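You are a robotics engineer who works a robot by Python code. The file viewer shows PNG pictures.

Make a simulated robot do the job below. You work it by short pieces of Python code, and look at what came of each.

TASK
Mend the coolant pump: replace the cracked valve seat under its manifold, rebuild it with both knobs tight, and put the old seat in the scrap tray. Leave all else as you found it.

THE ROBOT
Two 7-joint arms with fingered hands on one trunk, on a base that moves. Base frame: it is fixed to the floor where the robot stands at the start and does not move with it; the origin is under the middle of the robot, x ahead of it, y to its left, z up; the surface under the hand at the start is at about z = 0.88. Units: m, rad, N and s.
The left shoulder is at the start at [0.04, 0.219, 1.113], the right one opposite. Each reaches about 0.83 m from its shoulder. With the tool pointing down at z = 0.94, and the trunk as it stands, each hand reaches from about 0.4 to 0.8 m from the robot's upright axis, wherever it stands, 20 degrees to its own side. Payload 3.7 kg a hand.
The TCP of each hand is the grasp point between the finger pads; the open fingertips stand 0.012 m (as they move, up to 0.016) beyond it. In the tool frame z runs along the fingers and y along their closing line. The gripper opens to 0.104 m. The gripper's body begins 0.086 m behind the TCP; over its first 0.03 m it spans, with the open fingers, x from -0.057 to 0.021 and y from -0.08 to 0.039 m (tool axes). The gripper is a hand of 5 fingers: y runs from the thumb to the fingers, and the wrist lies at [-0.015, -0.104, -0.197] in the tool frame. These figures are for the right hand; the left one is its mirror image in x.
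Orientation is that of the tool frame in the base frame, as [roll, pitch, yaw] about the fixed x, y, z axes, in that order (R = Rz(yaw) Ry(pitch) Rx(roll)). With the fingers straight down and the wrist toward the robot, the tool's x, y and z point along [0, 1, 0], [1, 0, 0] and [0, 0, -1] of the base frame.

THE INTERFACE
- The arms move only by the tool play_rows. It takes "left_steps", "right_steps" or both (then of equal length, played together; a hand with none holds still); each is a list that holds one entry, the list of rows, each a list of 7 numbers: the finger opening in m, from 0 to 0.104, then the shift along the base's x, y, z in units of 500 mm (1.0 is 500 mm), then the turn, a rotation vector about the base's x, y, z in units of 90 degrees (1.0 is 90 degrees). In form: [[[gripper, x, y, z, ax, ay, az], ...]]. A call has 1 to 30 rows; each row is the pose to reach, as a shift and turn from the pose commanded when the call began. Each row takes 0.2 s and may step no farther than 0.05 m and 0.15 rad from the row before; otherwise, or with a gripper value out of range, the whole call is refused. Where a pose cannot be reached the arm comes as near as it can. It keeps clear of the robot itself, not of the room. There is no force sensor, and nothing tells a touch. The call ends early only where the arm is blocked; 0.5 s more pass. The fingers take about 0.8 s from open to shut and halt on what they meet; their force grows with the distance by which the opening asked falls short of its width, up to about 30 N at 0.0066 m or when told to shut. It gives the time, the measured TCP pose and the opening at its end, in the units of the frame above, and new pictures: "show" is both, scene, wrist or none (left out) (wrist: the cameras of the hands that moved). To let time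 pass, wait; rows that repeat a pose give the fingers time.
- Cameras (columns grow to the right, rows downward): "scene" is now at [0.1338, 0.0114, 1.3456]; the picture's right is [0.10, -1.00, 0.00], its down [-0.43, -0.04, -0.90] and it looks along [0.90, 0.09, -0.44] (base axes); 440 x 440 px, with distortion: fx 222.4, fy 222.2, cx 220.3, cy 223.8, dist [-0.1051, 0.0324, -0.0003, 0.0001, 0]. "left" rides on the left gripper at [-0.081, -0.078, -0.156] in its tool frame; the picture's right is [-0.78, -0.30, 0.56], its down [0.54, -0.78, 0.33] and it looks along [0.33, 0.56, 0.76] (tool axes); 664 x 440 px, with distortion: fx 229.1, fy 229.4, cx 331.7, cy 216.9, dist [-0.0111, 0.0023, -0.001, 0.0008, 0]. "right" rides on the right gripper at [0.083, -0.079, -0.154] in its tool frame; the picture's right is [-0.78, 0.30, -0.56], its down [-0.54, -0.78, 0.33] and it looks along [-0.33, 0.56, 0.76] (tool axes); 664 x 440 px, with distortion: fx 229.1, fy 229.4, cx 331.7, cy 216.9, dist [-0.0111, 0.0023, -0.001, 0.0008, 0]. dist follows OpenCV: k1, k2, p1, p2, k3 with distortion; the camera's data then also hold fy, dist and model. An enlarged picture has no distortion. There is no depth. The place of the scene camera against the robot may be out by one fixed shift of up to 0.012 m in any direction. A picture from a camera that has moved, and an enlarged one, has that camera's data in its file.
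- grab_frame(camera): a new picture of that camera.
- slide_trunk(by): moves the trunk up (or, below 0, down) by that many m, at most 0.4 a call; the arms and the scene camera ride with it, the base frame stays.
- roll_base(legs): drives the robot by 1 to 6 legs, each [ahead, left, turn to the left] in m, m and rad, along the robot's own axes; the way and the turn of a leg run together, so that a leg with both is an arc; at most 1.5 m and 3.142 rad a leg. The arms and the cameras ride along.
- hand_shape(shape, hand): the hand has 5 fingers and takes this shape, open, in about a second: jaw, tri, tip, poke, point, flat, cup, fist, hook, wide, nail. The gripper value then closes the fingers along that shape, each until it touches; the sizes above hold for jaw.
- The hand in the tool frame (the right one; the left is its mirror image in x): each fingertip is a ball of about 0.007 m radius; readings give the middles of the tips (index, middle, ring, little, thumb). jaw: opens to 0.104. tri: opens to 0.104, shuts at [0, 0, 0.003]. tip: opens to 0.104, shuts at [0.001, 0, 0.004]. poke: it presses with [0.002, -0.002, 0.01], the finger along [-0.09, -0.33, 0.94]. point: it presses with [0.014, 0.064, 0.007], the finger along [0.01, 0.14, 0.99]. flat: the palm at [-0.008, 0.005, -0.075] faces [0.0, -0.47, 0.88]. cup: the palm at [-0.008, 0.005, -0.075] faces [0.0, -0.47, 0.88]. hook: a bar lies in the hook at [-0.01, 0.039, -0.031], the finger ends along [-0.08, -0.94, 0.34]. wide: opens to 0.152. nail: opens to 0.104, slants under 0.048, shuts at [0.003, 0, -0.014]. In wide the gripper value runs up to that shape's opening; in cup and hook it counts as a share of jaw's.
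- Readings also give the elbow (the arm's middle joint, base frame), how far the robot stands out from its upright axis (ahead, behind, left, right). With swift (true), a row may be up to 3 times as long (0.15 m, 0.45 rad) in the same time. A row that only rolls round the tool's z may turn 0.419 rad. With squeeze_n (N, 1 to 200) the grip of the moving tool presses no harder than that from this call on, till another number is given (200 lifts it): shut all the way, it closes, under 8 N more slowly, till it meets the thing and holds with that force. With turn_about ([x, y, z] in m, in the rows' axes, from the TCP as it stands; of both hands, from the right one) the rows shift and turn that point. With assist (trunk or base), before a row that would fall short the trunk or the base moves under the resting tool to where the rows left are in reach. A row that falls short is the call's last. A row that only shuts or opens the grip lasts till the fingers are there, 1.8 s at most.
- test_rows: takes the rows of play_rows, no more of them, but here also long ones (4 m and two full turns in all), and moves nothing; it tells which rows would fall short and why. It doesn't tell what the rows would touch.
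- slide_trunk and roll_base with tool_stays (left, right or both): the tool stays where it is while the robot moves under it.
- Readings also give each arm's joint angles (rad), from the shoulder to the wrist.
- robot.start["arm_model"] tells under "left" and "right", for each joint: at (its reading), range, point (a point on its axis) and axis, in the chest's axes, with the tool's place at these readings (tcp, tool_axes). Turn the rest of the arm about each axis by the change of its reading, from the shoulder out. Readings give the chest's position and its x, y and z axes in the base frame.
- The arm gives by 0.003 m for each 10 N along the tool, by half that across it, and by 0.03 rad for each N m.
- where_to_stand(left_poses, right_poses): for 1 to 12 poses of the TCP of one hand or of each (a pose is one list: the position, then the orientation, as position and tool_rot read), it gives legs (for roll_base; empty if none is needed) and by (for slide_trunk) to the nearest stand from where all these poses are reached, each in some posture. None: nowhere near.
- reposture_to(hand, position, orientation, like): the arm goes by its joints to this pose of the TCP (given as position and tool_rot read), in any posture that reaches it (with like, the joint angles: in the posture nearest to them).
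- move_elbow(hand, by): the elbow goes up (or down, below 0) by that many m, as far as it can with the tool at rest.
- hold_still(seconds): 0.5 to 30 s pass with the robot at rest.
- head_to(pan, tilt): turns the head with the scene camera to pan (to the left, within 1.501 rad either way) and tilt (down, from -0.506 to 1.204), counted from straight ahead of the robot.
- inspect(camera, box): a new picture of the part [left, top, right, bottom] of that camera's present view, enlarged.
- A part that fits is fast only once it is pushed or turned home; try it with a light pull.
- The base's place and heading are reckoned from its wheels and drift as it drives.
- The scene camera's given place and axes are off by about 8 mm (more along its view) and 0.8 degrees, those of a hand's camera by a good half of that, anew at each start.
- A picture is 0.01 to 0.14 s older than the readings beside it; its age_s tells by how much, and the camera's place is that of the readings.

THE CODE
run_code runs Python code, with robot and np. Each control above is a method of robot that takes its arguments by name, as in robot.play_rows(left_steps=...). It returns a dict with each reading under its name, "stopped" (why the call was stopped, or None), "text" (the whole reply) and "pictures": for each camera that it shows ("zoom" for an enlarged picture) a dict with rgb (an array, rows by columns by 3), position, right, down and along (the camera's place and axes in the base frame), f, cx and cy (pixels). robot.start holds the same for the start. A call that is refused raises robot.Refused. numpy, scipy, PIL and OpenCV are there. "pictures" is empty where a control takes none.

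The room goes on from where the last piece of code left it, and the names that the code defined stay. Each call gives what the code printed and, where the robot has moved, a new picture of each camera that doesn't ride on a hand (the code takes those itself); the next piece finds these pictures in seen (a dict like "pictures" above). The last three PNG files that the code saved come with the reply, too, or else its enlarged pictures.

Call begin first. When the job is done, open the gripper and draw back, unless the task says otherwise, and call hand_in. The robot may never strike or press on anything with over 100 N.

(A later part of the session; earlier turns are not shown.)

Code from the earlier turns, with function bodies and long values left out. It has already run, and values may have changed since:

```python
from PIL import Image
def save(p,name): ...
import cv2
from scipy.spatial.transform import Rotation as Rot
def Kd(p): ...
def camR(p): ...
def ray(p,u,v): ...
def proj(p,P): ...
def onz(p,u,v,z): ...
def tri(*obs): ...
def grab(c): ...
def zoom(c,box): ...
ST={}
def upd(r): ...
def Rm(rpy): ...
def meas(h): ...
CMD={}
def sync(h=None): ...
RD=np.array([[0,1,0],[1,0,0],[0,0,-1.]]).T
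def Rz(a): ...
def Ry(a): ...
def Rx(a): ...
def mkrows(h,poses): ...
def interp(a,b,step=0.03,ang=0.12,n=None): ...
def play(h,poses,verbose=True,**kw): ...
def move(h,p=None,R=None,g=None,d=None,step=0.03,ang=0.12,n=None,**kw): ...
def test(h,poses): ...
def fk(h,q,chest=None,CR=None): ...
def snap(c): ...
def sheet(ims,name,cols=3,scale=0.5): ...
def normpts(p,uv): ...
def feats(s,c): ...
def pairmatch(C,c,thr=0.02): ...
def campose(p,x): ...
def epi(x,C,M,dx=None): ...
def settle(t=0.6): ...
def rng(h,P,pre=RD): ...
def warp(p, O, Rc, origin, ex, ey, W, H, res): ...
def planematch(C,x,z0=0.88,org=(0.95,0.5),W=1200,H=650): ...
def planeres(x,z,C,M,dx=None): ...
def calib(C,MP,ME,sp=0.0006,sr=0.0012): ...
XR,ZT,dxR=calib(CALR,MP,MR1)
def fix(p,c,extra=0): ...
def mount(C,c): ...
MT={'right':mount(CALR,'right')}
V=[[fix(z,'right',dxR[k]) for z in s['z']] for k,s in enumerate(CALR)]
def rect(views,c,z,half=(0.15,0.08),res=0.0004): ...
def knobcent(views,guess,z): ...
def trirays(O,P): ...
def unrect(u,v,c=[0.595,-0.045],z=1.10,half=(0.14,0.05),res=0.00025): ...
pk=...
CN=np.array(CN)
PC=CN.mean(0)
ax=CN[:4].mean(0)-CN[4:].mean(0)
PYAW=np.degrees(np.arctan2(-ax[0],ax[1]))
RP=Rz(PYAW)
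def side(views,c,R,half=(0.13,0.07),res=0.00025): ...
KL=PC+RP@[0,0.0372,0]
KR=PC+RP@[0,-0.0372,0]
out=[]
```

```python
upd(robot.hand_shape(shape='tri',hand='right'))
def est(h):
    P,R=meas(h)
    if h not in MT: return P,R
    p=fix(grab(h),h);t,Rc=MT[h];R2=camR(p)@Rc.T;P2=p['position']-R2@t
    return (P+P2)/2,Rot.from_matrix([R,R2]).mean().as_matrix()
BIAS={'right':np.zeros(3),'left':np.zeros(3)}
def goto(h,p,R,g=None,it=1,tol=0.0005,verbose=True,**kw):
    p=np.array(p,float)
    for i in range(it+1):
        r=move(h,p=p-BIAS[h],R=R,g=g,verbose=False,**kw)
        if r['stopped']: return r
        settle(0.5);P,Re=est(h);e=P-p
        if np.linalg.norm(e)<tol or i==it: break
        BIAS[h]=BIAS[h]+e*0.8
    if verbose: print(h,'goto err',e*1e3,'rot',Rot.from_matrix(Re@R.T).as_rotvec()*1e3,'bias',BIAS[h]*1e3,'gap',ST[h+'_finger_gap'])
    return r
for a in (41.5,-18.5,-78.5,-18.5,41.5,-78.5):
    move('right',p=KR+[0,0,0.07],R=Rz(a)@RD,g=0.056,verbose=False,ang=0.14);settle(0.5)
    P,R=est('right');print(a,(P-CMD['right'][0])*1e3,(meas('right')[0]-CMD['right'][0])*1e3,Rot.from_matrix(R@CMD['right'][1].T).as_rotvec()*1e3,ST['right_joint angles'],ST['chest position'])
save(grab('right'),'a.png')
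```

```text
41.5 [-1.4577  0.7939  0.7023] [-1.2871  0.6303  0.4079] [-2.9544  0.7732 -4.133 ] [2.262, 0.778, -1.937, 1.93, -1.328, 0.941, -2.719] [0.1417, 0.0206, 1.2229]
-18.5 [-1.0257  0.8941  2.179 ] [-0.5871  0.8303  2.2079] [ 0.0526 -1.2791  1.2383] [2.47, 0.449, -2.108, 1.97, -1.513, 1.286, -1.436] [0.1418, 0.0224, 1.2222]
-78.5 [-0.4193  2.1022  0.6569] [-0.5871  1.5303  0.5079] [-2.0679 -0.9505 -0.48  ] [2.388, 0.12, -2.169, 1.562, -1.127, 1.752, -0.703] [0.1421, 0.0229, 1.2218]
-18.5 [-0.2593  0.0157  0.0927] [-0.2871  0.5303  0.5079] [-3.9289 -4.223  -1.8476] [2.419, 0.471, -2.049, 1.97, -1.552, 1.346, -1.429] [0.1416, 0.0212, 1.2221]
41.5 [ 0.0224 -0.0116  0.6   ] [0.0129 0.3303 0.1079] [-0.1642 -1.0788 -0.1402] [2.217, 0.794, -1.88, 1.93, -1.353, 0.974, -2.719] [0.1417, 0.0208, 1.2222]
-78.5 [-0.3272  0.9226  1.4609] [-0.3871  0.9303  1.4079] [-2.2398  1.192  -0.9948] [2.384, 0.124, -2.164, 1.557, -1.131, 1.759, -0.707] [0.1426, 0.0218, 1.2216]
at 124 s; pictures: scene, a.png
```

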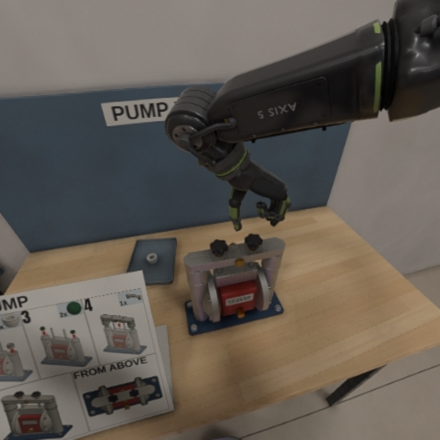

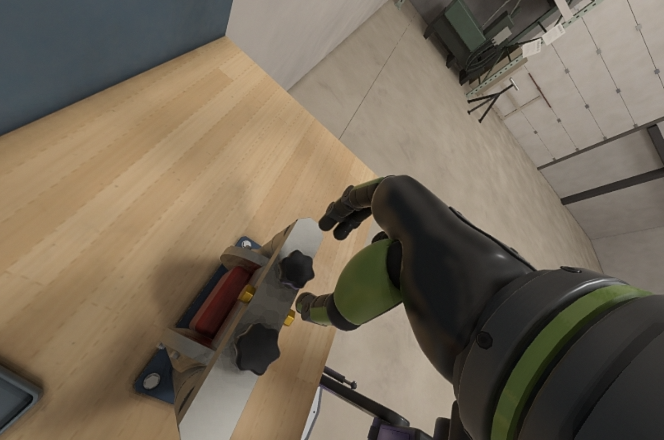

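```python
BIAS['right']=np.array([-0.0006,0.0008,0.0009])
def hz(h,box=None):
    box=box or ([250,180,400,330] if h=='right' else [264,180,414,330])
    return fix(zoom(h,box),h)
def sz(P,half=35):
    s=grab('scene');u,v=proj(s,P);return zoom('scene',[u-half,v-half,u+half,v+half])
def show(h,P,name='a.png',half=35):
    a=hz(h);b=sz(P,half);sheet([a['rgb'],b['rgb']],name,cols=2,scale=1);return a,b
goto('right',KR+[0,0,0.05],Rz(-78.5)@RD,it=0)
goto('right',KR+[0,0,0.0245],Rz(-78.5)@RD,it=1,step=0.01)
a,b=show('right',PC+[0,0,0.02])
print(ST['right_fingertips'])
```

```text
right goto err [-1.2012 -0.1977  1.0739] rot [-3.1992  1.101  -0.0505] bias [-0.6  0.8  0.9] gap 0.0557
right goto err [ 1.1064  0.4009 -0.4805] rot [-3.3189  1.2066  0.4068] bias [-0.8701 -0.1096  1.5021] gap 0.0557
[[0.0092, 0.0355, 0.0037], [-0.0089, 0.0357, 0.0038], [-0.0248, -0.0068, -0.0555], [-0.0368, -0.0083, -0.0614], [0.0007, -0.0356, 0.0027]]
at 127 s; pictures: scene, a.png
```

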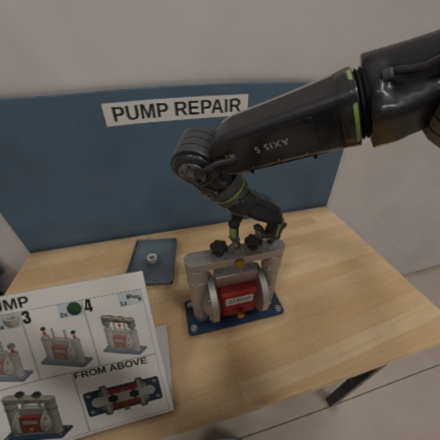

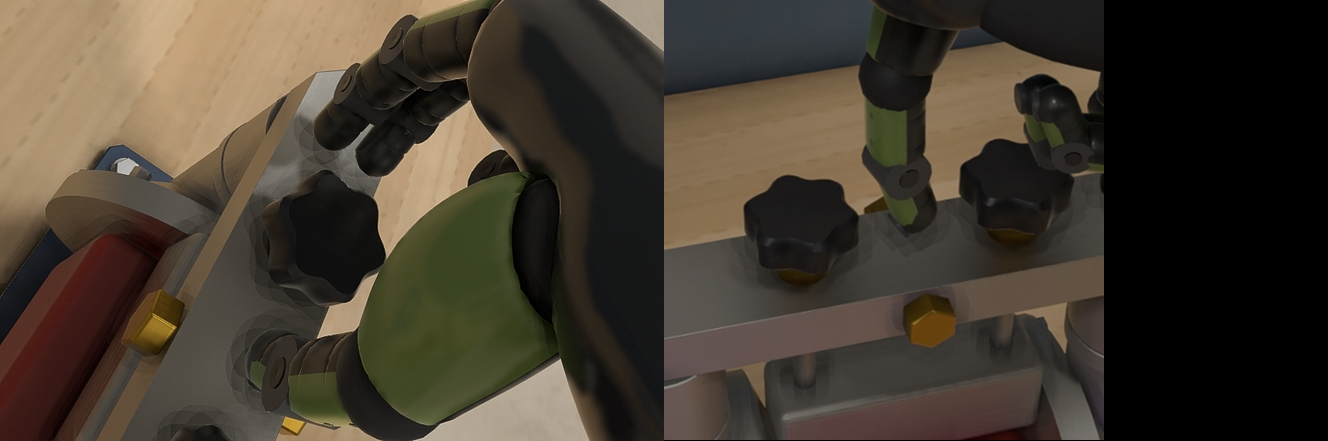

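```python
def circ(c,r,n=60,R=np.eye(3)):
    t=np.linspace(0,2*np.pi,n+1);return np.array(c)+np.c_[r*np.cos(t),r*np.sin(t),0*t]@R.T
def star(c,a0,r0=0.0168,dr=0.0016,R=np.eye(3)):
    t=np.linspace(0,2*np.pi,97);r=r0+dr*np.cos(6*(t-np.radians(a0)));return np.array(c)+np.c_[r*np.cos(t),r*np.sin(t),0*t]@R.T
def draw(p,curves,sc=1,col=(0,255,0)):
    im=np.array(p['rgb']).astype(np.uint8)
    im=cv2.resize(im,None,fx=sc,fy=sc,interpolation=cv2.INTER_CUBIC) if sc!=1 else im.copy()
    cols=[(0,255,0),(255,60,60),(0,200,255),(255,255,0),(255,0,255)]
    for i,c in enumerate(curves):
        uv=(np.atleast_2d(proj(p,c))+0.5)*sc-0.5
        cv2.polylines(im,[np.round(uv*16).astype(np.int32)],False,cols[i%5],1,cv2.LINE_AA,4)
    return im
OCT=np.array([[.0199,.0985,0],[.0078,.1109,0],[-.0078,.1109,0],[-.0199,.0985,0],[-.0199,-.0985,0],[-.0078,-.1109,0],[.0078,-.1109,0],[.0199,-.0985,0],[.0199,.0985,0]])
def up(z): return np.array([0,0,z])
cv=[OCT@RP.T+PC,star(KR+up(0.028),11.5),star(KR+up(0.014),11.5),circ(KR,0.009)]
Image.fromarray(draw(a,cv,2)).save('a.png')
cv=[OCT@RP.T+PC,star(KL+up(0.028),11.5),star(KL+up(0.014),11.5),circ(KL,0.009)]
Image.fromarray(draw(V[12][0],cv,3)[600:1320,900:1900]).save('b.png')
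```

```text
at 127 s; pictures: a.png, b.png
```

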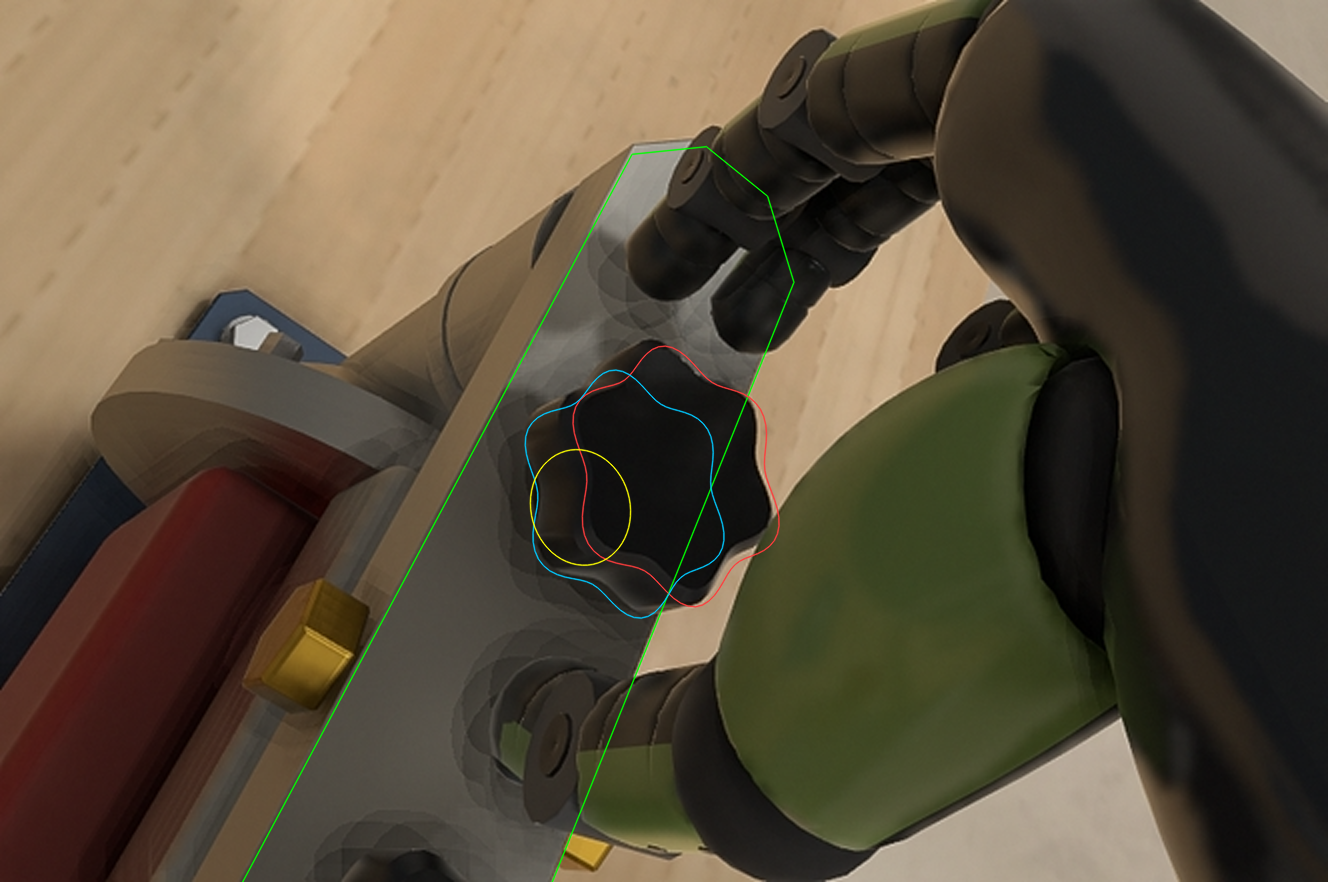

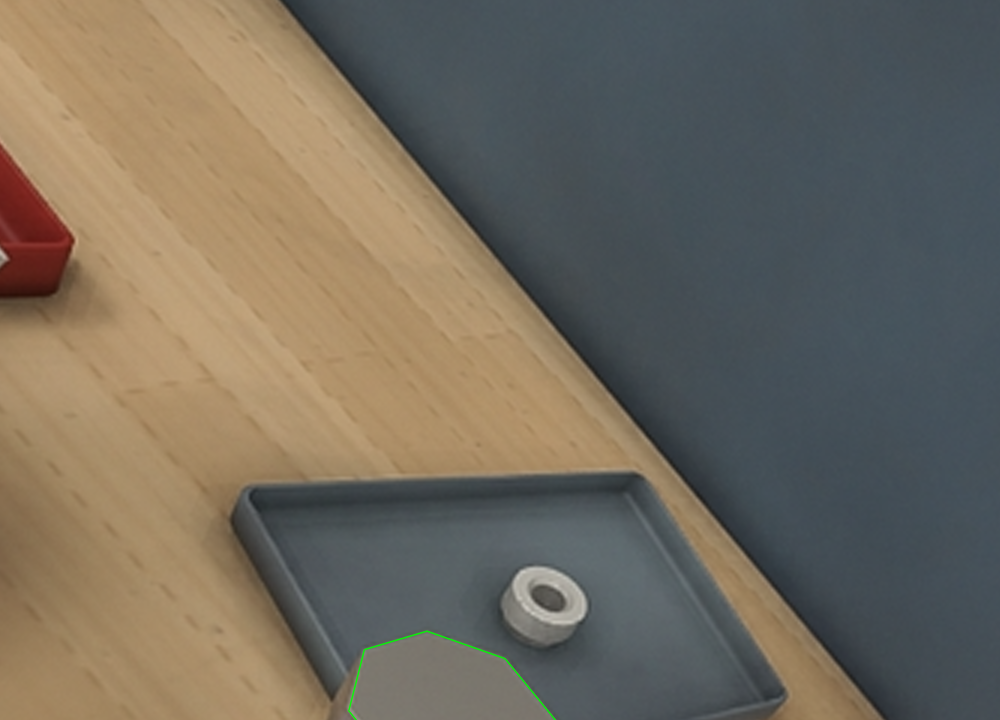

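```python
BIAS['right']=np.array([-0.0004,0.0003,0.0011])
move('right',p=KR+up(0.0242)-BIAS['right'],verbose=False)
move('right',g=0.040,verbose=False)
move('right',g=0.0,squeeze_n=25);settle(0.5)
print(ST['right_fingertips'],est('right')[0]-KR)
a,b=show('right',PC+[0,-0.02,0.02])
```

```text
right at [ 0.6007 -0.0812  1.1254] err [-0.0002  0.0005  0.0004] rerr [-0.0037  0.0003 -0.0007] gap 0.0246 t 130.6
[[0.0075, 0.0203, 0.0043], [-0.0104, 0.0194, 0.0045], [-0.0253, -0.0064, -0.0634], [-0.0364, -0.0057, -0.0707], [0.0002, -0.0211, 0.0034]] [0.0005 0.0008 0.0235]
at 131 s; pictures: scene, a.png
```

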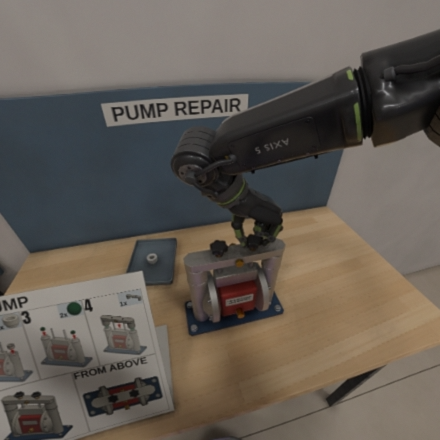

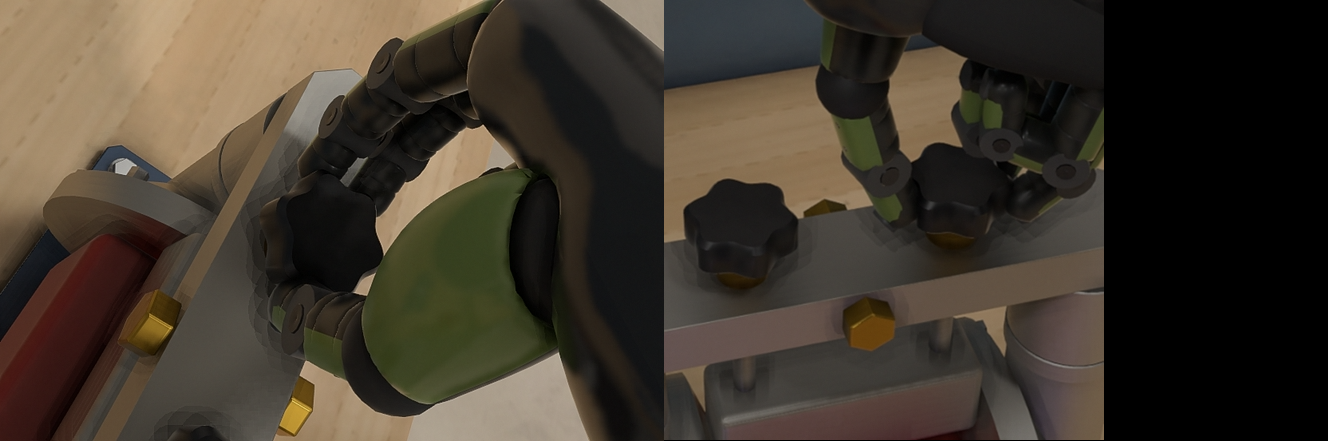

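```python
a0=hz('right')
def turn(h,a0,a1,dz=0,stepdeg=7,**kw):
    p,R,g=CMD[h];n=max(1,int(np.ceil(abs(a1-a0)/stepdeg)))
    return play(h,[(p+up(dz*i/n),Rz((a1-a0)*i/n)@R,g) for i in range(1,n+1)],**kw)
turn('right',-78.5,-38.5,stepdeg=5);settle(0.5)
print(ST['right_fingertips'],est('right')[0]-KR)
a,b=show('right',PC+[0,-0.02,0.02])
```

```text
right at [ 0.6007 -0.0816  1.1255] err [-0.0002  0.0001  0.0005] rerr [-0.0064 -0.0033  0.0022] gap 0.0244 t 133.1
[[0.0087, 0.0199, 0.0042], [-0.0073, 0.0191, 0.0046], [-0.0255, -0.0041, -0.0661], [-0.0378, -0.0057, -0.0707], [0.0002, -0.0211, 0.0034]] [0.0003 0.0001 0.0239]
at 134 s; pictures: scene, a.png
```

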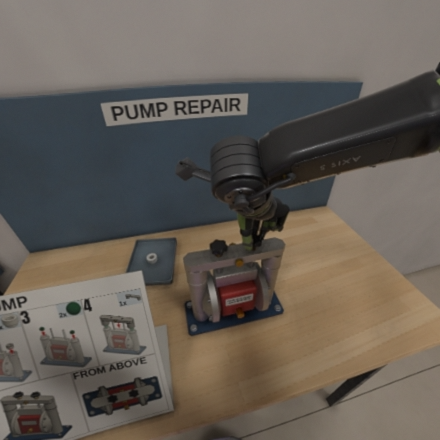

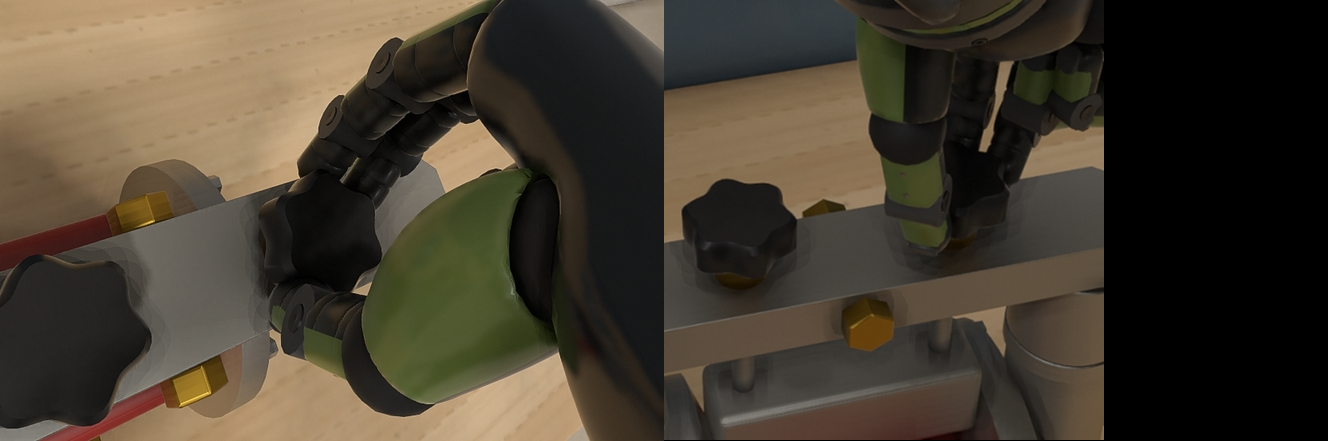

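```python
turn('right',-38.5,41.5,dz=0.0003);settle(0.5)
print(ST['right_fingertips'],est('right')[0]-KR)
a1=hz('right')
move('right',g=0.056,verbose=False)
turn('right',41.5,-78.5,stepdeg=12);settle(0.5)
a,b=show('right',PC+[0,-0.0,0.02])
cv=[OCT@RP.T+PC,star(KR+up(0.028),11.5),star(KR+up(0.014),11.5),circ(KR,0.009)]
Image.fromarray(draw(a,cv,2)).save('b.png')
```

```text
right at [ 0.6006 -0.0817  1.1247] err [-0.0003  0.     -0.0006] rerr [ 0.0021 -0.0069  0.0029] gap 0.0239 t 136.3
[[0.0094, 0.0189, 0.0039], [-0.0073, 0.0191, 0.0046], [-0.0255, -0.0041, -0.0661], [-0.0378, -0.0057, -0.0707], [0.0002, -0.0211, 0.0034]] [0.0002 0.0004 0.0234]
right at [ 0.5997 -0.0805  1.1245] err [-0.0012  0.0012 -0.0008] rerr [-0.0027  0.0005 -0.0047] gap 0.0561 t 140.8
at 141 s; pictures: scene, a.png, b.png
```

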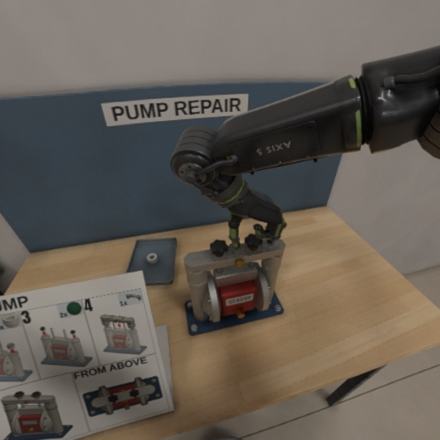

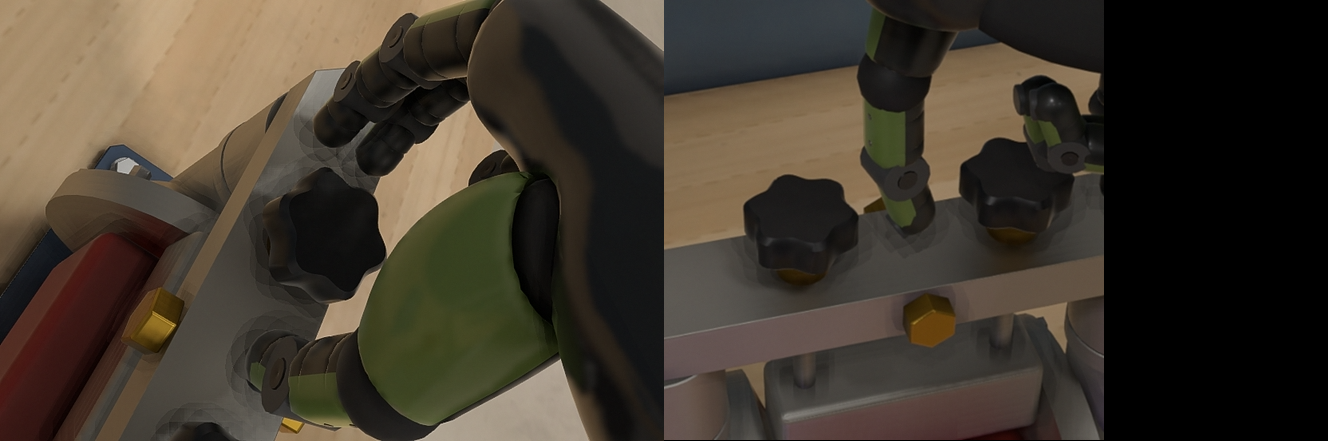

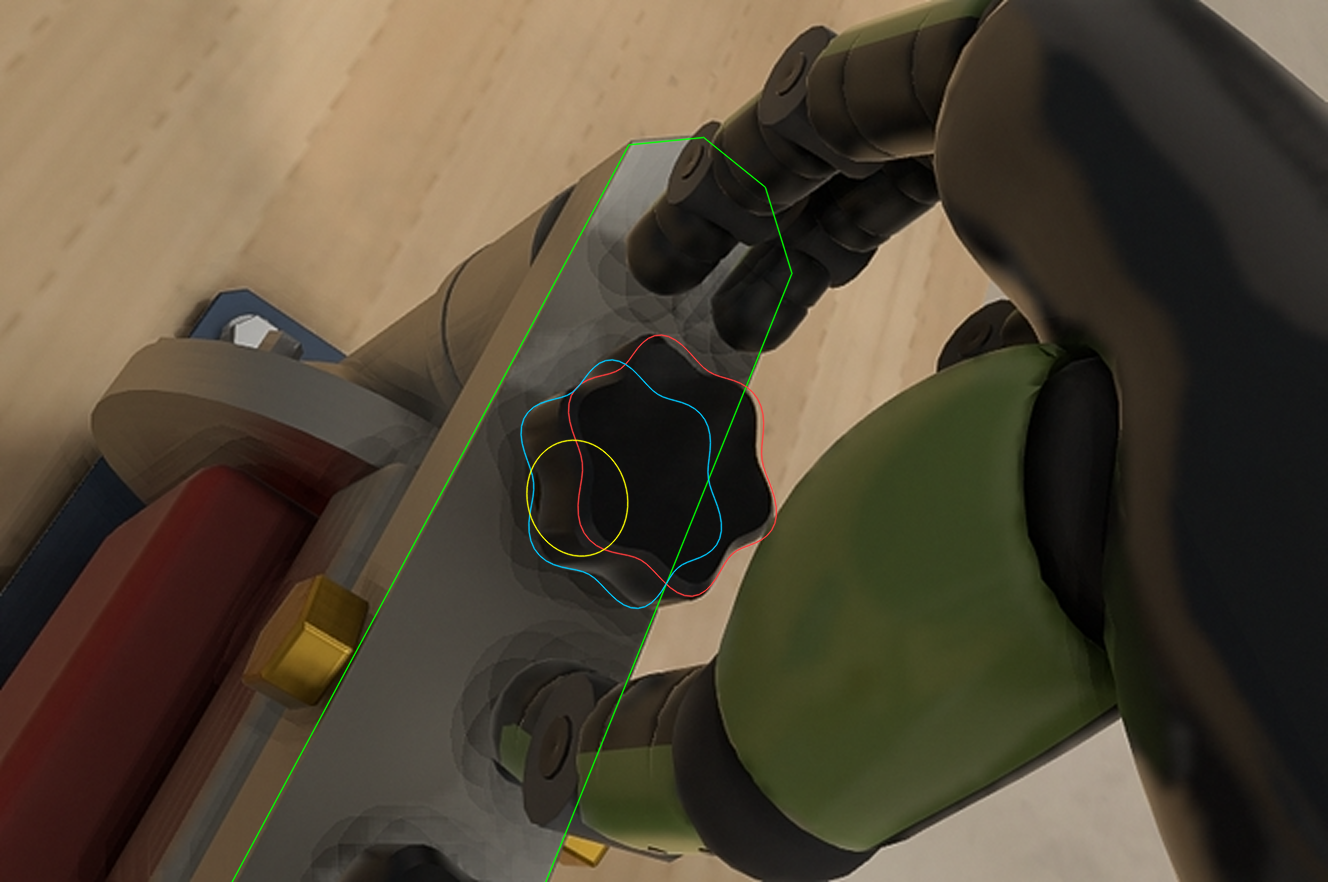

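```python
SREF=b
SBOX=(lambda u,v:[u-35,v-35,u+35,v+35])(*proj(grab('scene'),PC+up(0.02)))
def sview(): return zoom('scene',SBOX)
def gray(p): return cv2.GaussianBlur(np.asarray(p['rgb']).astype(np.float32).mean(2),(0,0),1)
def shift(pa,pb,box,sr=25):
    ga,gb=gray(pa),gray(pb);x0,y0,x1,y1=box
    gb=cv2.copyMakeBorder(gb,sr,sr,sr,sr,cv2.BORDER_REPLICATE)
    cc=cv2.matchTemplate(gb[y0:y1+2*sr,x0:x1+2*sr],ga[y0:y1,x0:x1],cv2.TM_CCOEFF_NORMED)
    j,i=np.unravel_index(cc.argmax(),cc.shape);d=np.array([i-sr,j-sr],float)
    if 0<i<2*sr and 0<j<2*sr:
        d[0]+=0.5*(cc[j,i-1]-cc[j,i+1])/(cc[j,i-1]-2*cc[j,i]+cc[j,i+1]);d[1]+=0.5*(cc[j-1,i]-cc[j+1,i])/(cc[j-1,i]-2*cc[j,i]+cc[j+1,i])
    return np.round(d,1),round(float(cc.max()),2)
nstroke={'R':1,'L':0}
def stroke(K,key,pull=0.004):
    z=0.0245+0.00042*nstroke[key]
    move('right',p=K+up(z)-BIAS['right'],R=Rz(-78.5)@RD,g=0.042,verbose=False)
    move('right',g=0.0,squeeze_n=22,verbose=False)
    turn('right',-78.5,41.5,dz=0.0006,verbose=False);nstroke[key]+=1;settle(0.5)
    h0=hz('right');s0=sview();P0=est('right')[0]
    move('right',d=up(pull),verbose=False,n=2);settle(0.5)
    h1=hz('right');s1=sview();P1=est('right')[0]
    print(key,nstroke[key],'P0',(P0-K)*1e3,'dP',(P1-P0)*1e3,'gap',ST['right_finger_gap'])
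    sheet([h0['rgb'],s0['rgb'],h1['rgb'],s1['rgb']],'a.png',cols=2,scale=1)
    return h0,h1,s0,s1
h0,h1,s0,s1=stroke(KR,'R')
```

```text
R 2 P0 [ 0.1146  0.6722 24.8793] dP [-0.1507  0.4136  0.5132] gap 0.0243
at 150 s; pictures: scene, a.png
```

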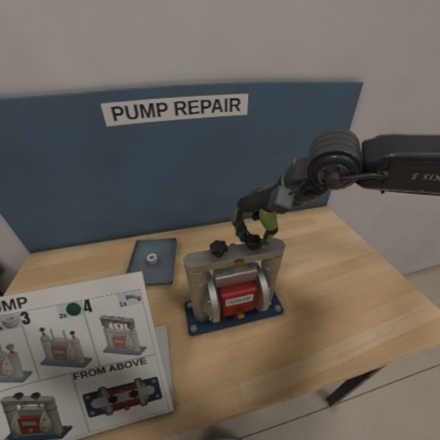

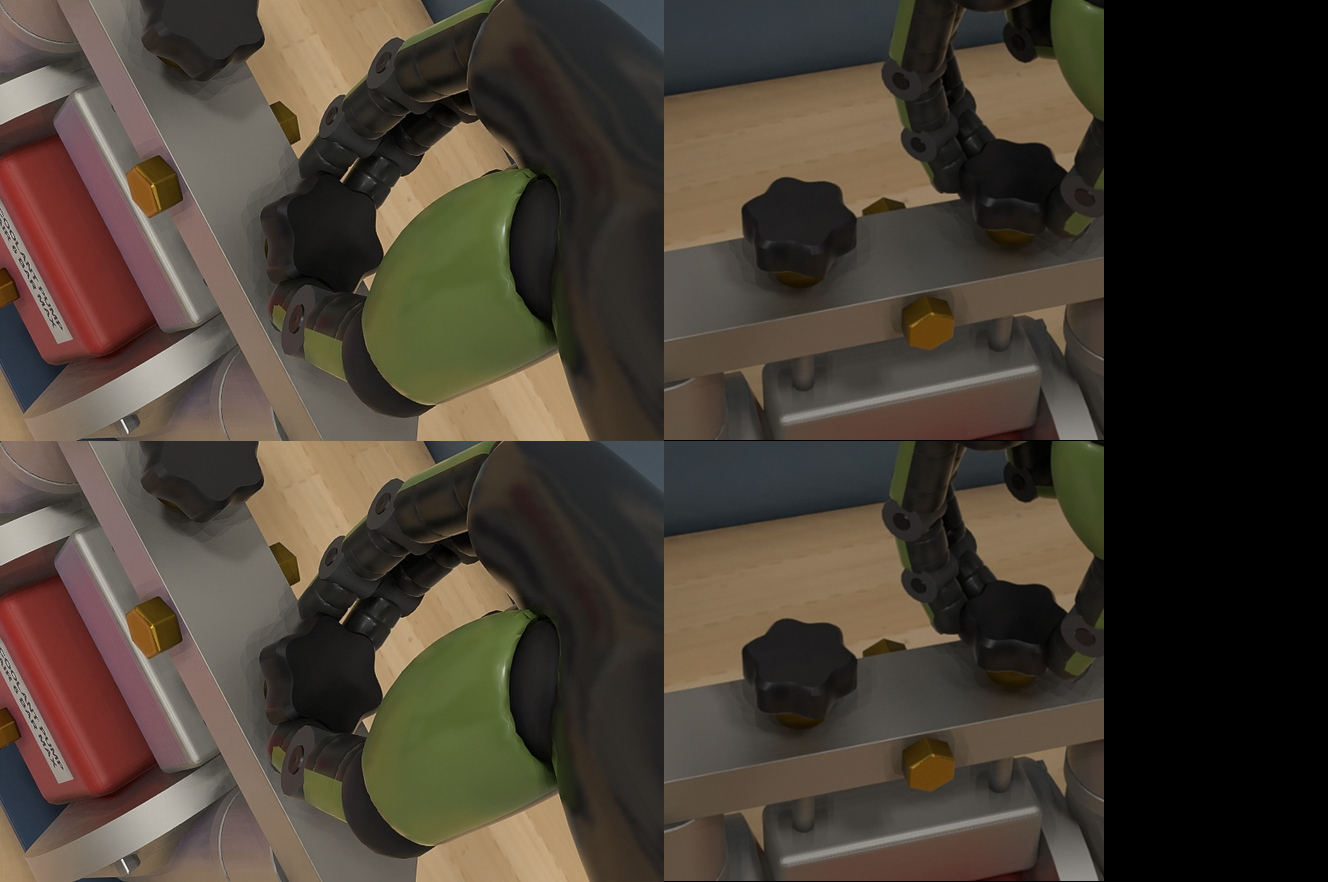

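```python
def regrip(pull=0.004):
    move('right',d=up(-pull),verbose=False,n=1)
    move('right',g=0.056,verbose=False)
    turn('right',41.5,-78.5,stepdeg=12,verbose=False)
KB={'R':(315,150,385,235),'L':(100,185,175,275)}
for i in range(4):
    regrip()
    h0,h1,s0,s1=stroke(KR,'R')
    d,c=shift(s0,s1,KB['R']);print(' knob shift',d,c,'vs ref',shift(SREF,s0,KB['R']),shift(SREF,s0,(235,285,300,355)))
    if d[1]<-4 or c<0.8: break
```

```text
R 3 P0 [ 1.0417 -0.5992 25.4616] dP [-0.2862  0.2085  0.1155] gap 0.0238
 knob shift [1.  0.7] 0.99 vs ref (array([-4.3, -1.5]), 0.47) (array([-4.5, -0.2]), 0.93)
R 4 P0 [ 0.9443  0.7635 25.2671] dP [-0.5757 -0.5975  0.6998] gap 0.0246
 knob shift [1.1 1.5] 0.98 vs ref (array([-3. ,  0.1]), 0.44) (array([-2.7,  1.9]), 0.94)
R 5 P0 [ 0.0567 -0.8304 25.0985] dP [0.6312 0.471  1.7294] gap 0.0239
 knob shift [1.  0.8] 1.0 vs ref (array([-1.1, -4.1]), 0.45) (array([-2.9, -1.2]), 0.94)
R 6 P0 [ 1.2946 -2.4304 26.2952] dP [-0.5215  0.0839  0.0361] gap 0.0239
 knob shift [0.5 0.2] 0.99 vs ref (array([-1.5, -4.9]), 0.44) (array([-4.7, -0.9]), 0.94)
at 203 s; pictures: scene, a.png
```

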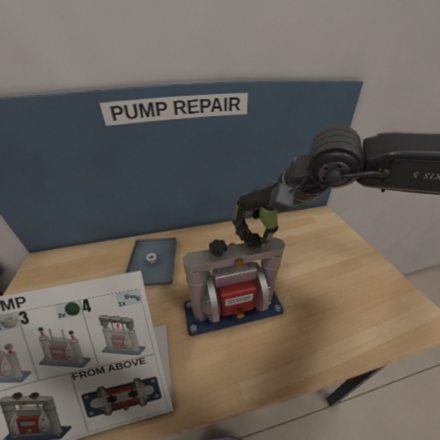

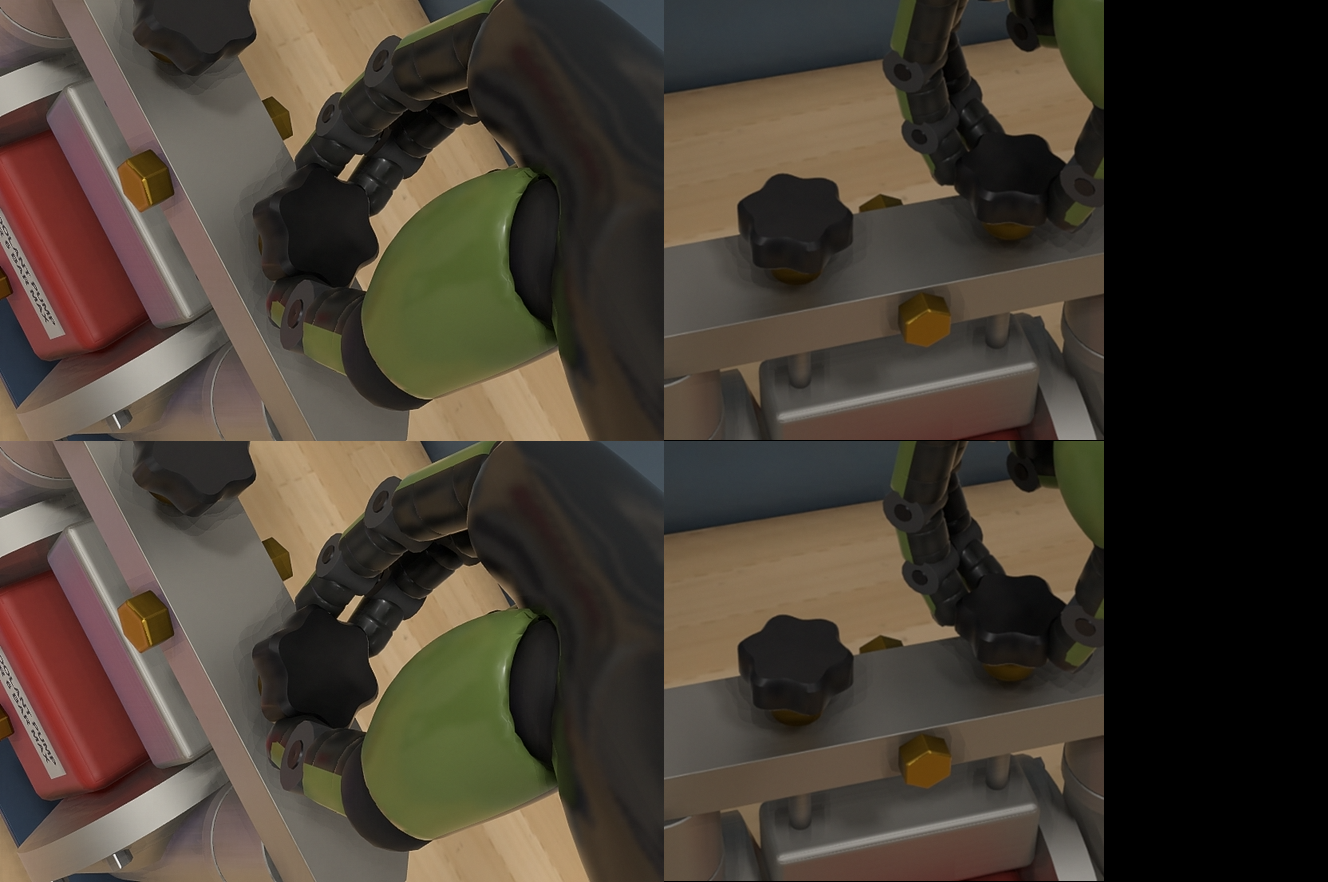

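```python
def stroke(K,key,pull=0.004):
    z=0.0245+0.00042*nstroke[key]
    for it in range(2):
        move('right',p=K+up(z)-BIAS['right'],R=Rz(-78.5)@RD,verbose=False);settle(0.5)
        e=est('right')[0]-(K+up(z));BIAS['right']=BIAS['right']+0.6*e
        if np.linalg.norm(e)<0.0009: break
    so=sview()
    move('right',p=K+up(z)-BIAS['right'],R=Rz(-78.5)@RD,g=0.042,verbose=False)
    move('right',g=0.0,squeeze_n=22,verbose=False)
    turn('right',-78.5,41.5,dz=0.0006,verbose=False);nstroke[key]+=1;settle(0.5)
    h0=hz('right');s0=sview();P0=est('right')[0]
    move('right',d=up(pull),verbose=False,n=2);settle(0.5)
    h1=hz('right');s1=sview();P1=est('right')[0]
    print(key,nstroke[key],'bias',BIAS['right']*1e3,'P0',(P0-K)*1e3,'dP',(P1-P0)*1e3,'gap',ST['right_finger_gap'],ST['robot x, y, heading'])
    print('   rise px',shift(SREF,so,KB[key]),shift(SREF,so,(235,285,300,355)))
    sheet([h0['rgb'],s0['rgb'],h1['rgb'],s1['rgb']],'a.png',cols=2,scale=1)
    return h0,h1,s0,s1
for i in range(4):
    regrip()
    h0,h1,s0,s1=stroke(KR,'R')
    d,c=shift(s0,s1,KB['R']);print('   knob shift',d,c)
    if d[1]<-4 or c<0.8: break
```

```text
R 7 bias [-0.4931  0.3602  1.0348] P0 [ 0.5386  0.2241 27.2316] dP [-0.526  -0.2063  0.2137] gap 0.0238 [0.1403, 0.0187, 0.006]
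   rise px (array([ 3.7, -2.4]), 0.79) (array([-0.5,  1.7]), 0.99)
   knob shift [1.  0.9] 1.0
R 8 bias [-2.1282  1.0607  0.6326] P0 [ 2.1029 -0.5626 28.0212] dP [-1.0583  0.3579 -0.3622] gap 0.0227 [0.1403, 0.0187, 0.006]
   rise px (array([ 4.6, -5.5]), 0.76) (array([-0.3, -0.6]), 0.99)
   knob shift [1.5 1.9] 0.99
R 9 bias [-2.18    1.0831  0.5311] P0 [ 0.4896  0.5032 27.6957] dP [-0.694  -0.4619  1.1997] gap 0.0224 [0.1402, 0.0188, 0.006]
   rise px (array([ 5.9, -4.5]), 0.73) (array([-0.2,  1.2]), 1.0)
   knob shift [2.1 0.6] 0.99
R 10 bias [-0.7838  0.7868  0.152 ] P0 [-0.1074  0.7207 29.5737] dP [-0.3178  0.0146  1.0009] gap 0.0213 [0.1403, 0.0187, 0.006]
   rise px (array([ 6.1, -7.8]), 0.72) (array([-0.3, -1.1]), 1.0)
   knob shift [ 1.1 -0.5] 0.99
at 259 s; pictures: scene, a.png
```

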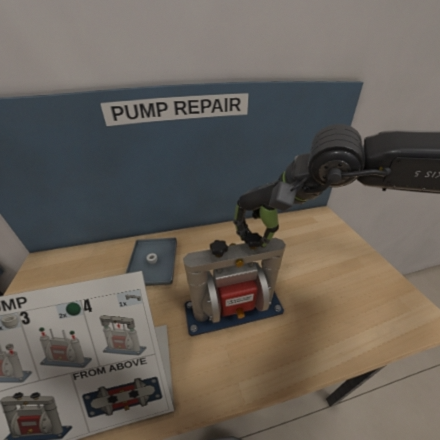

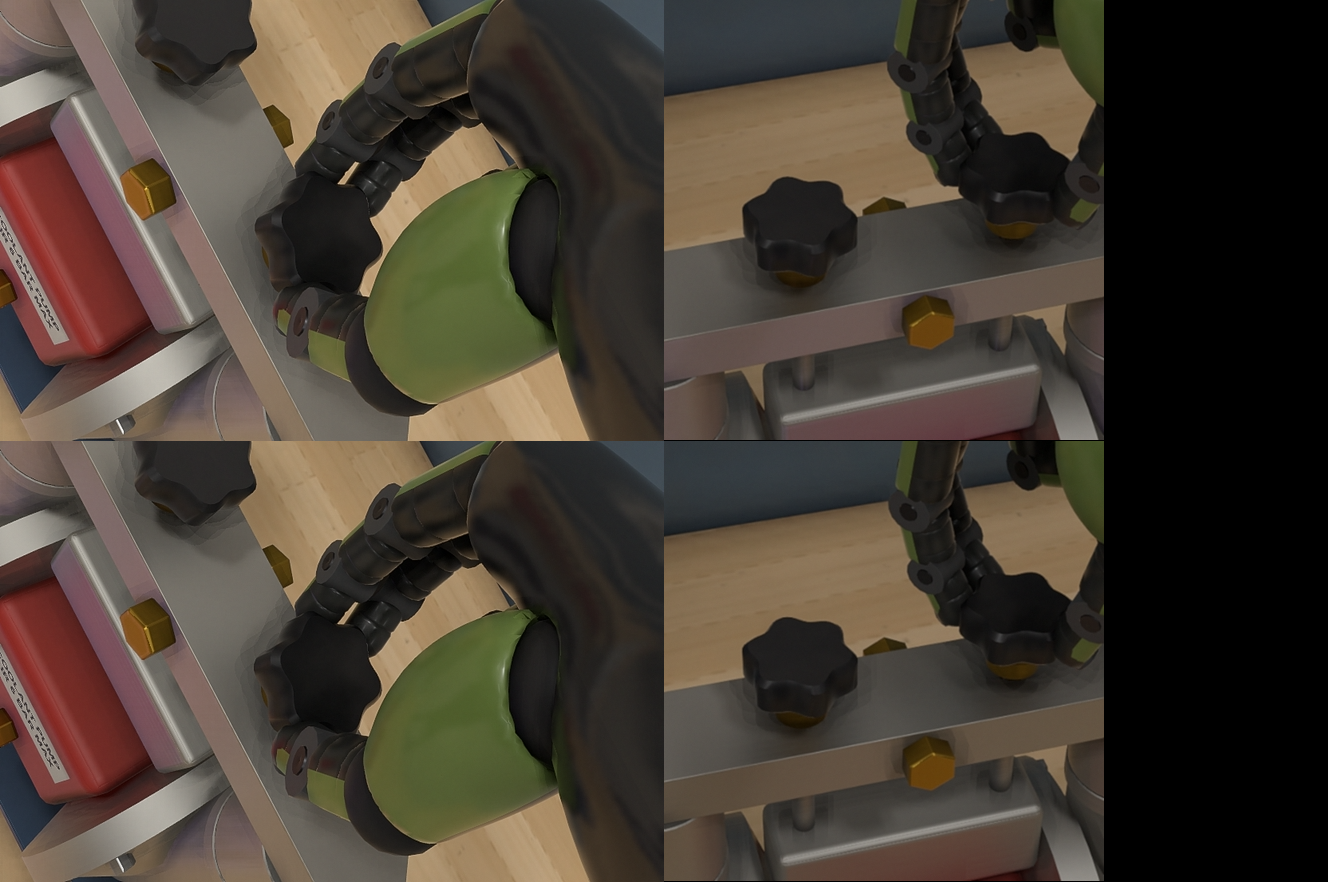

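```python
print(ST['right_fingertips'])
for i in range(5):
    regrip()
    h0,h1,s0,s1=stroke(KR,'R')
    d,c=shift(s0,s1,KB['R']);print('   knob shift',d,c,ST['right_fingertips'][:2],ST['right_fingertips'][4])
    if d[1]<-3 or c<0.8: break
```

```text
[[0.0094, 0.0188, 0.0036], [-0.0091, 0.02, 0.0043], [-0.025, -0.0054, -0.0657], [-0.0373, -0.0053, -0.0705], [-0.0013, -0.0209, 0.0032]]
R 11 bias [-0.9936  1.0647 -0.2112] P0 [ 0.5798  0.3928 29.8669] dP [-0.0659 -1.1667  0.3609] gap 0.0232 [0.1403, 0.0187, 0.006]
   rise px (array([ 7.4, -4.9]), 0.65) (array([-0.5,  1.2]), 0.99)
   knob shift [0.7 1.2] 1.0 [[0.0094, 0.0193, 0.0037], [-0.0086, 0.02, 0.0046]] [-0.0008, -0.0207, 0.0025]
R 12 bias [-1.3248  1.8043  0.6929] P0 [ 1.1009 -1.3212 31.2213] dP [-0.567   0.5781  2.4643] gap 0.0234 [0.1402, 0.0187, 0.006]
   rise px (array([ 8.7, -8.8]), 0.62) (array([-0.3, -0.3]), 1.0)
   knob shift [-0.2 -9. ] 0.92 [[0.0084, 0.0194, 0.0044], [-0.0079, 0.0184, 0.0036]] [0.001, -0.0211, 0.0022]
at 288 s; pictures: scene, a.png
```

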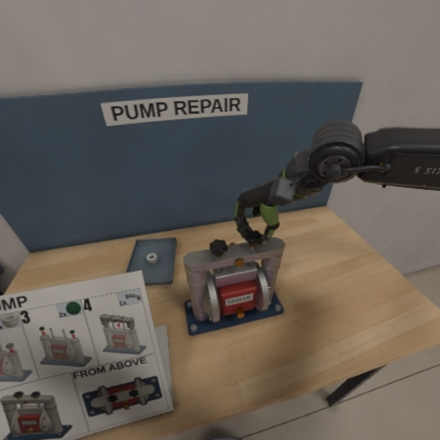

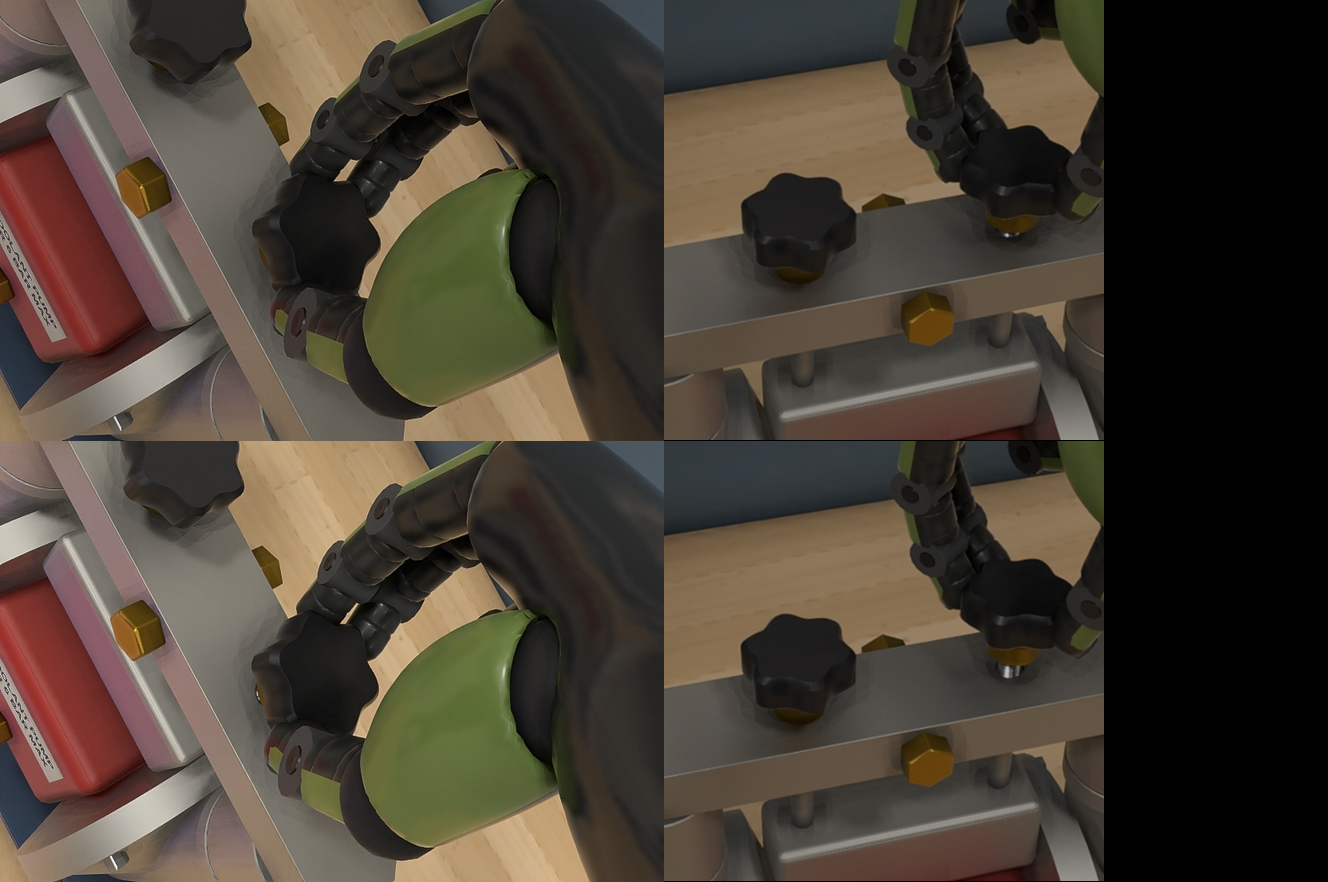

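```python
HFREE_R=h0
move('right',d=up(0.008),step=0.002)
move('right',d=up(0.03),step=0.006);settle(0.5)
a,b=show('right',PC+[0,-0.02,0.035],half=40)
save(zoom('scene',(lambda u,v:[u-18,v-18,u+18,v+18])(*proj(grab('scene'),KR+up(0.005)))),'b.png')
```

```text
right at [ 0.6011 -0.0842  1.1442] err [-0.0007 -0.001   0.0013] rerr [-0.0026 -0.0031 -0.0031] gap 0.0234 t 288.8
right at [ 0.6007 -0.0816  1.1728] err [-0.0011  0.0016 -0.0001] rerr [-0.0026 -0.0015 -0.0061] gap 0.0229 t 290.2
at 291 s; pictures: scene, a.png, b.png
```

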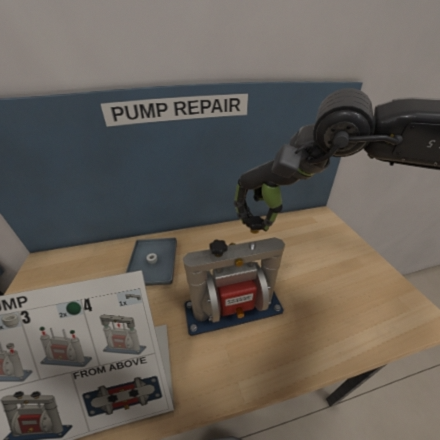

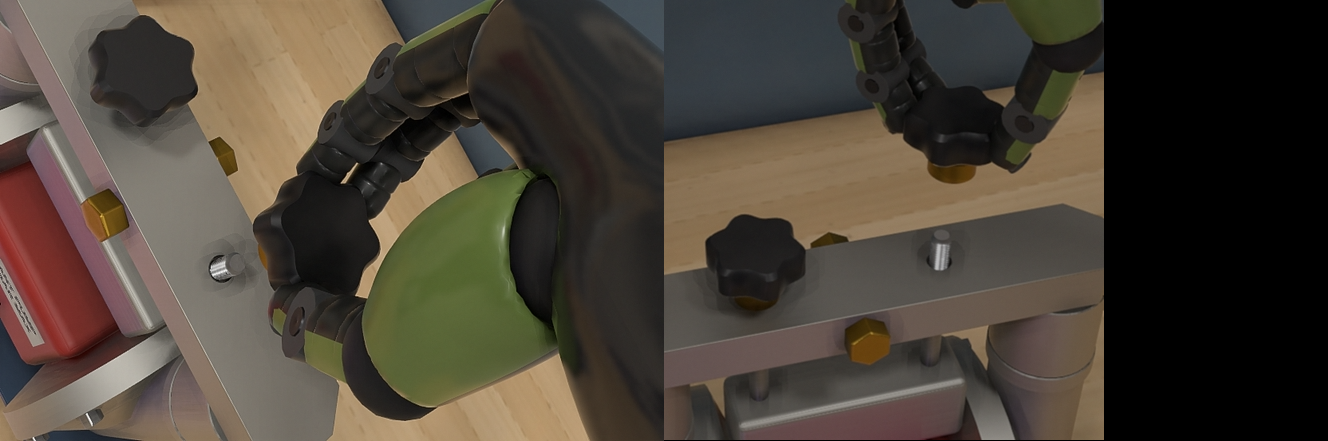

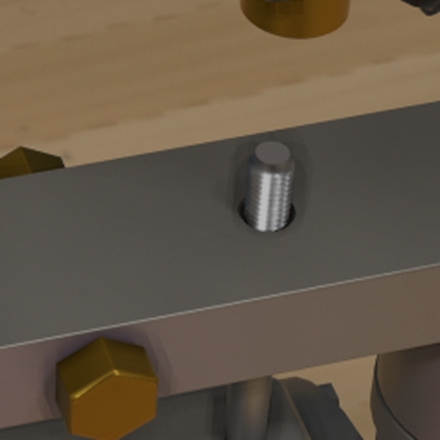

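```python
HSTUD_R=a
PKR=np.array([0.68,-0.42,ZT])
print(test('right',[(np.array([0.66,-0.42,1.18]),RD,0.0),(PKR+up(0.025),RD,0.0)]))
move('right',p=[0.66,-0.40,1.18],R=RD,step=0.025)
goto('right',PKR+up(0.045),RD,step=0.025)
a,b=show('right',PKR+up(0.03),half=30)
```

```text
every row is in reach
right fingertips at the last pose, as now bent (base frame): [[0.697, -0.411, 0.901], [0.698, -0.427, 0.901], [0.675, -0.444, 0.971], [0.674, -0.456, 0.976], [0.658, -0.419, 0.903]]
right at [ 0.6569 -0.3995  1.1828] err [-0.0031  0.0005  0.0028] rerr [0.003  0.0006 0.0052] gap 0.022 t 293.8
right goto err [ 0.5717  0.0675 -0.9993] rot [ 0.0107 -2.1658 -3.3797] bias [-1.6182  1.152   0.714 ] gap 0.0223
at 299 s; pictures: scene, a.png
```

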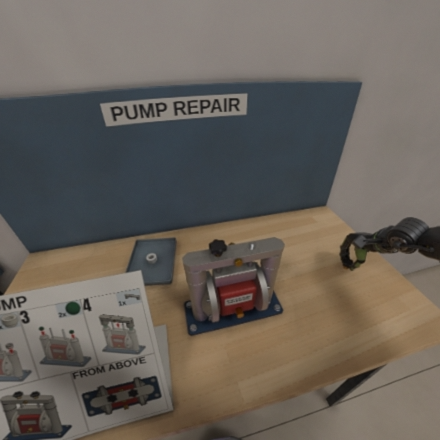

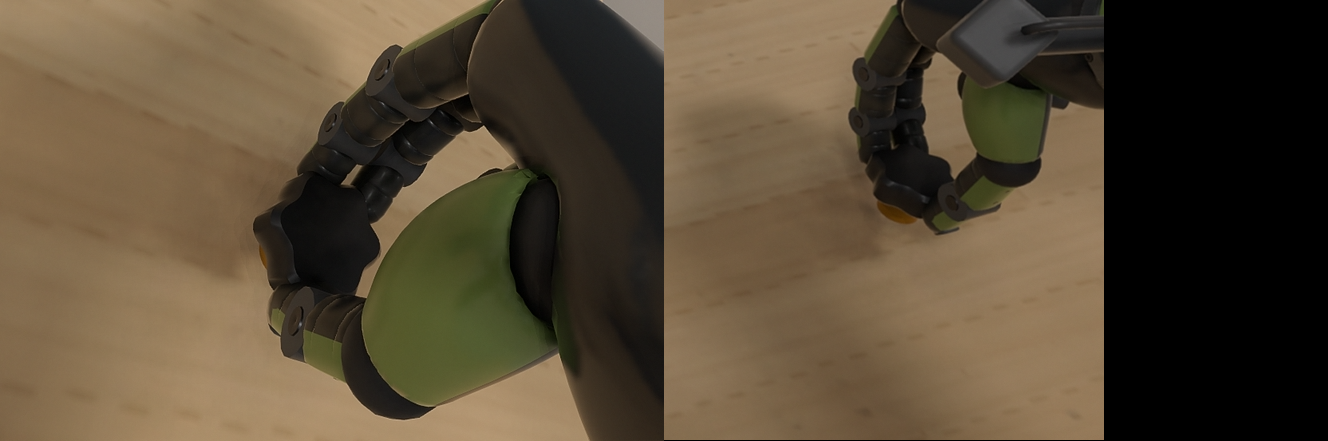

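```python
for z in (0.030,0.027,0.025,0.0235):
    move('right',p=PKR+up(z)-BIAS['right'],step=0.004,verbose=False);settle(0.5)
    print(z,(est('right')[0]-PKR)*1e3)
a,b=show('right',PKR+up(0.02),half=25)
```

```text
0.03 [ 1.9167 -0.3338 29.4043]
0.027 [ 2.3346 -1.135  27.1845]
0.025 [ 0.64    0.3602 25.7721]
0.0235 [ 1.2277  1.3718 23.7303]
at 304 s; pictures: scene, a.png
```

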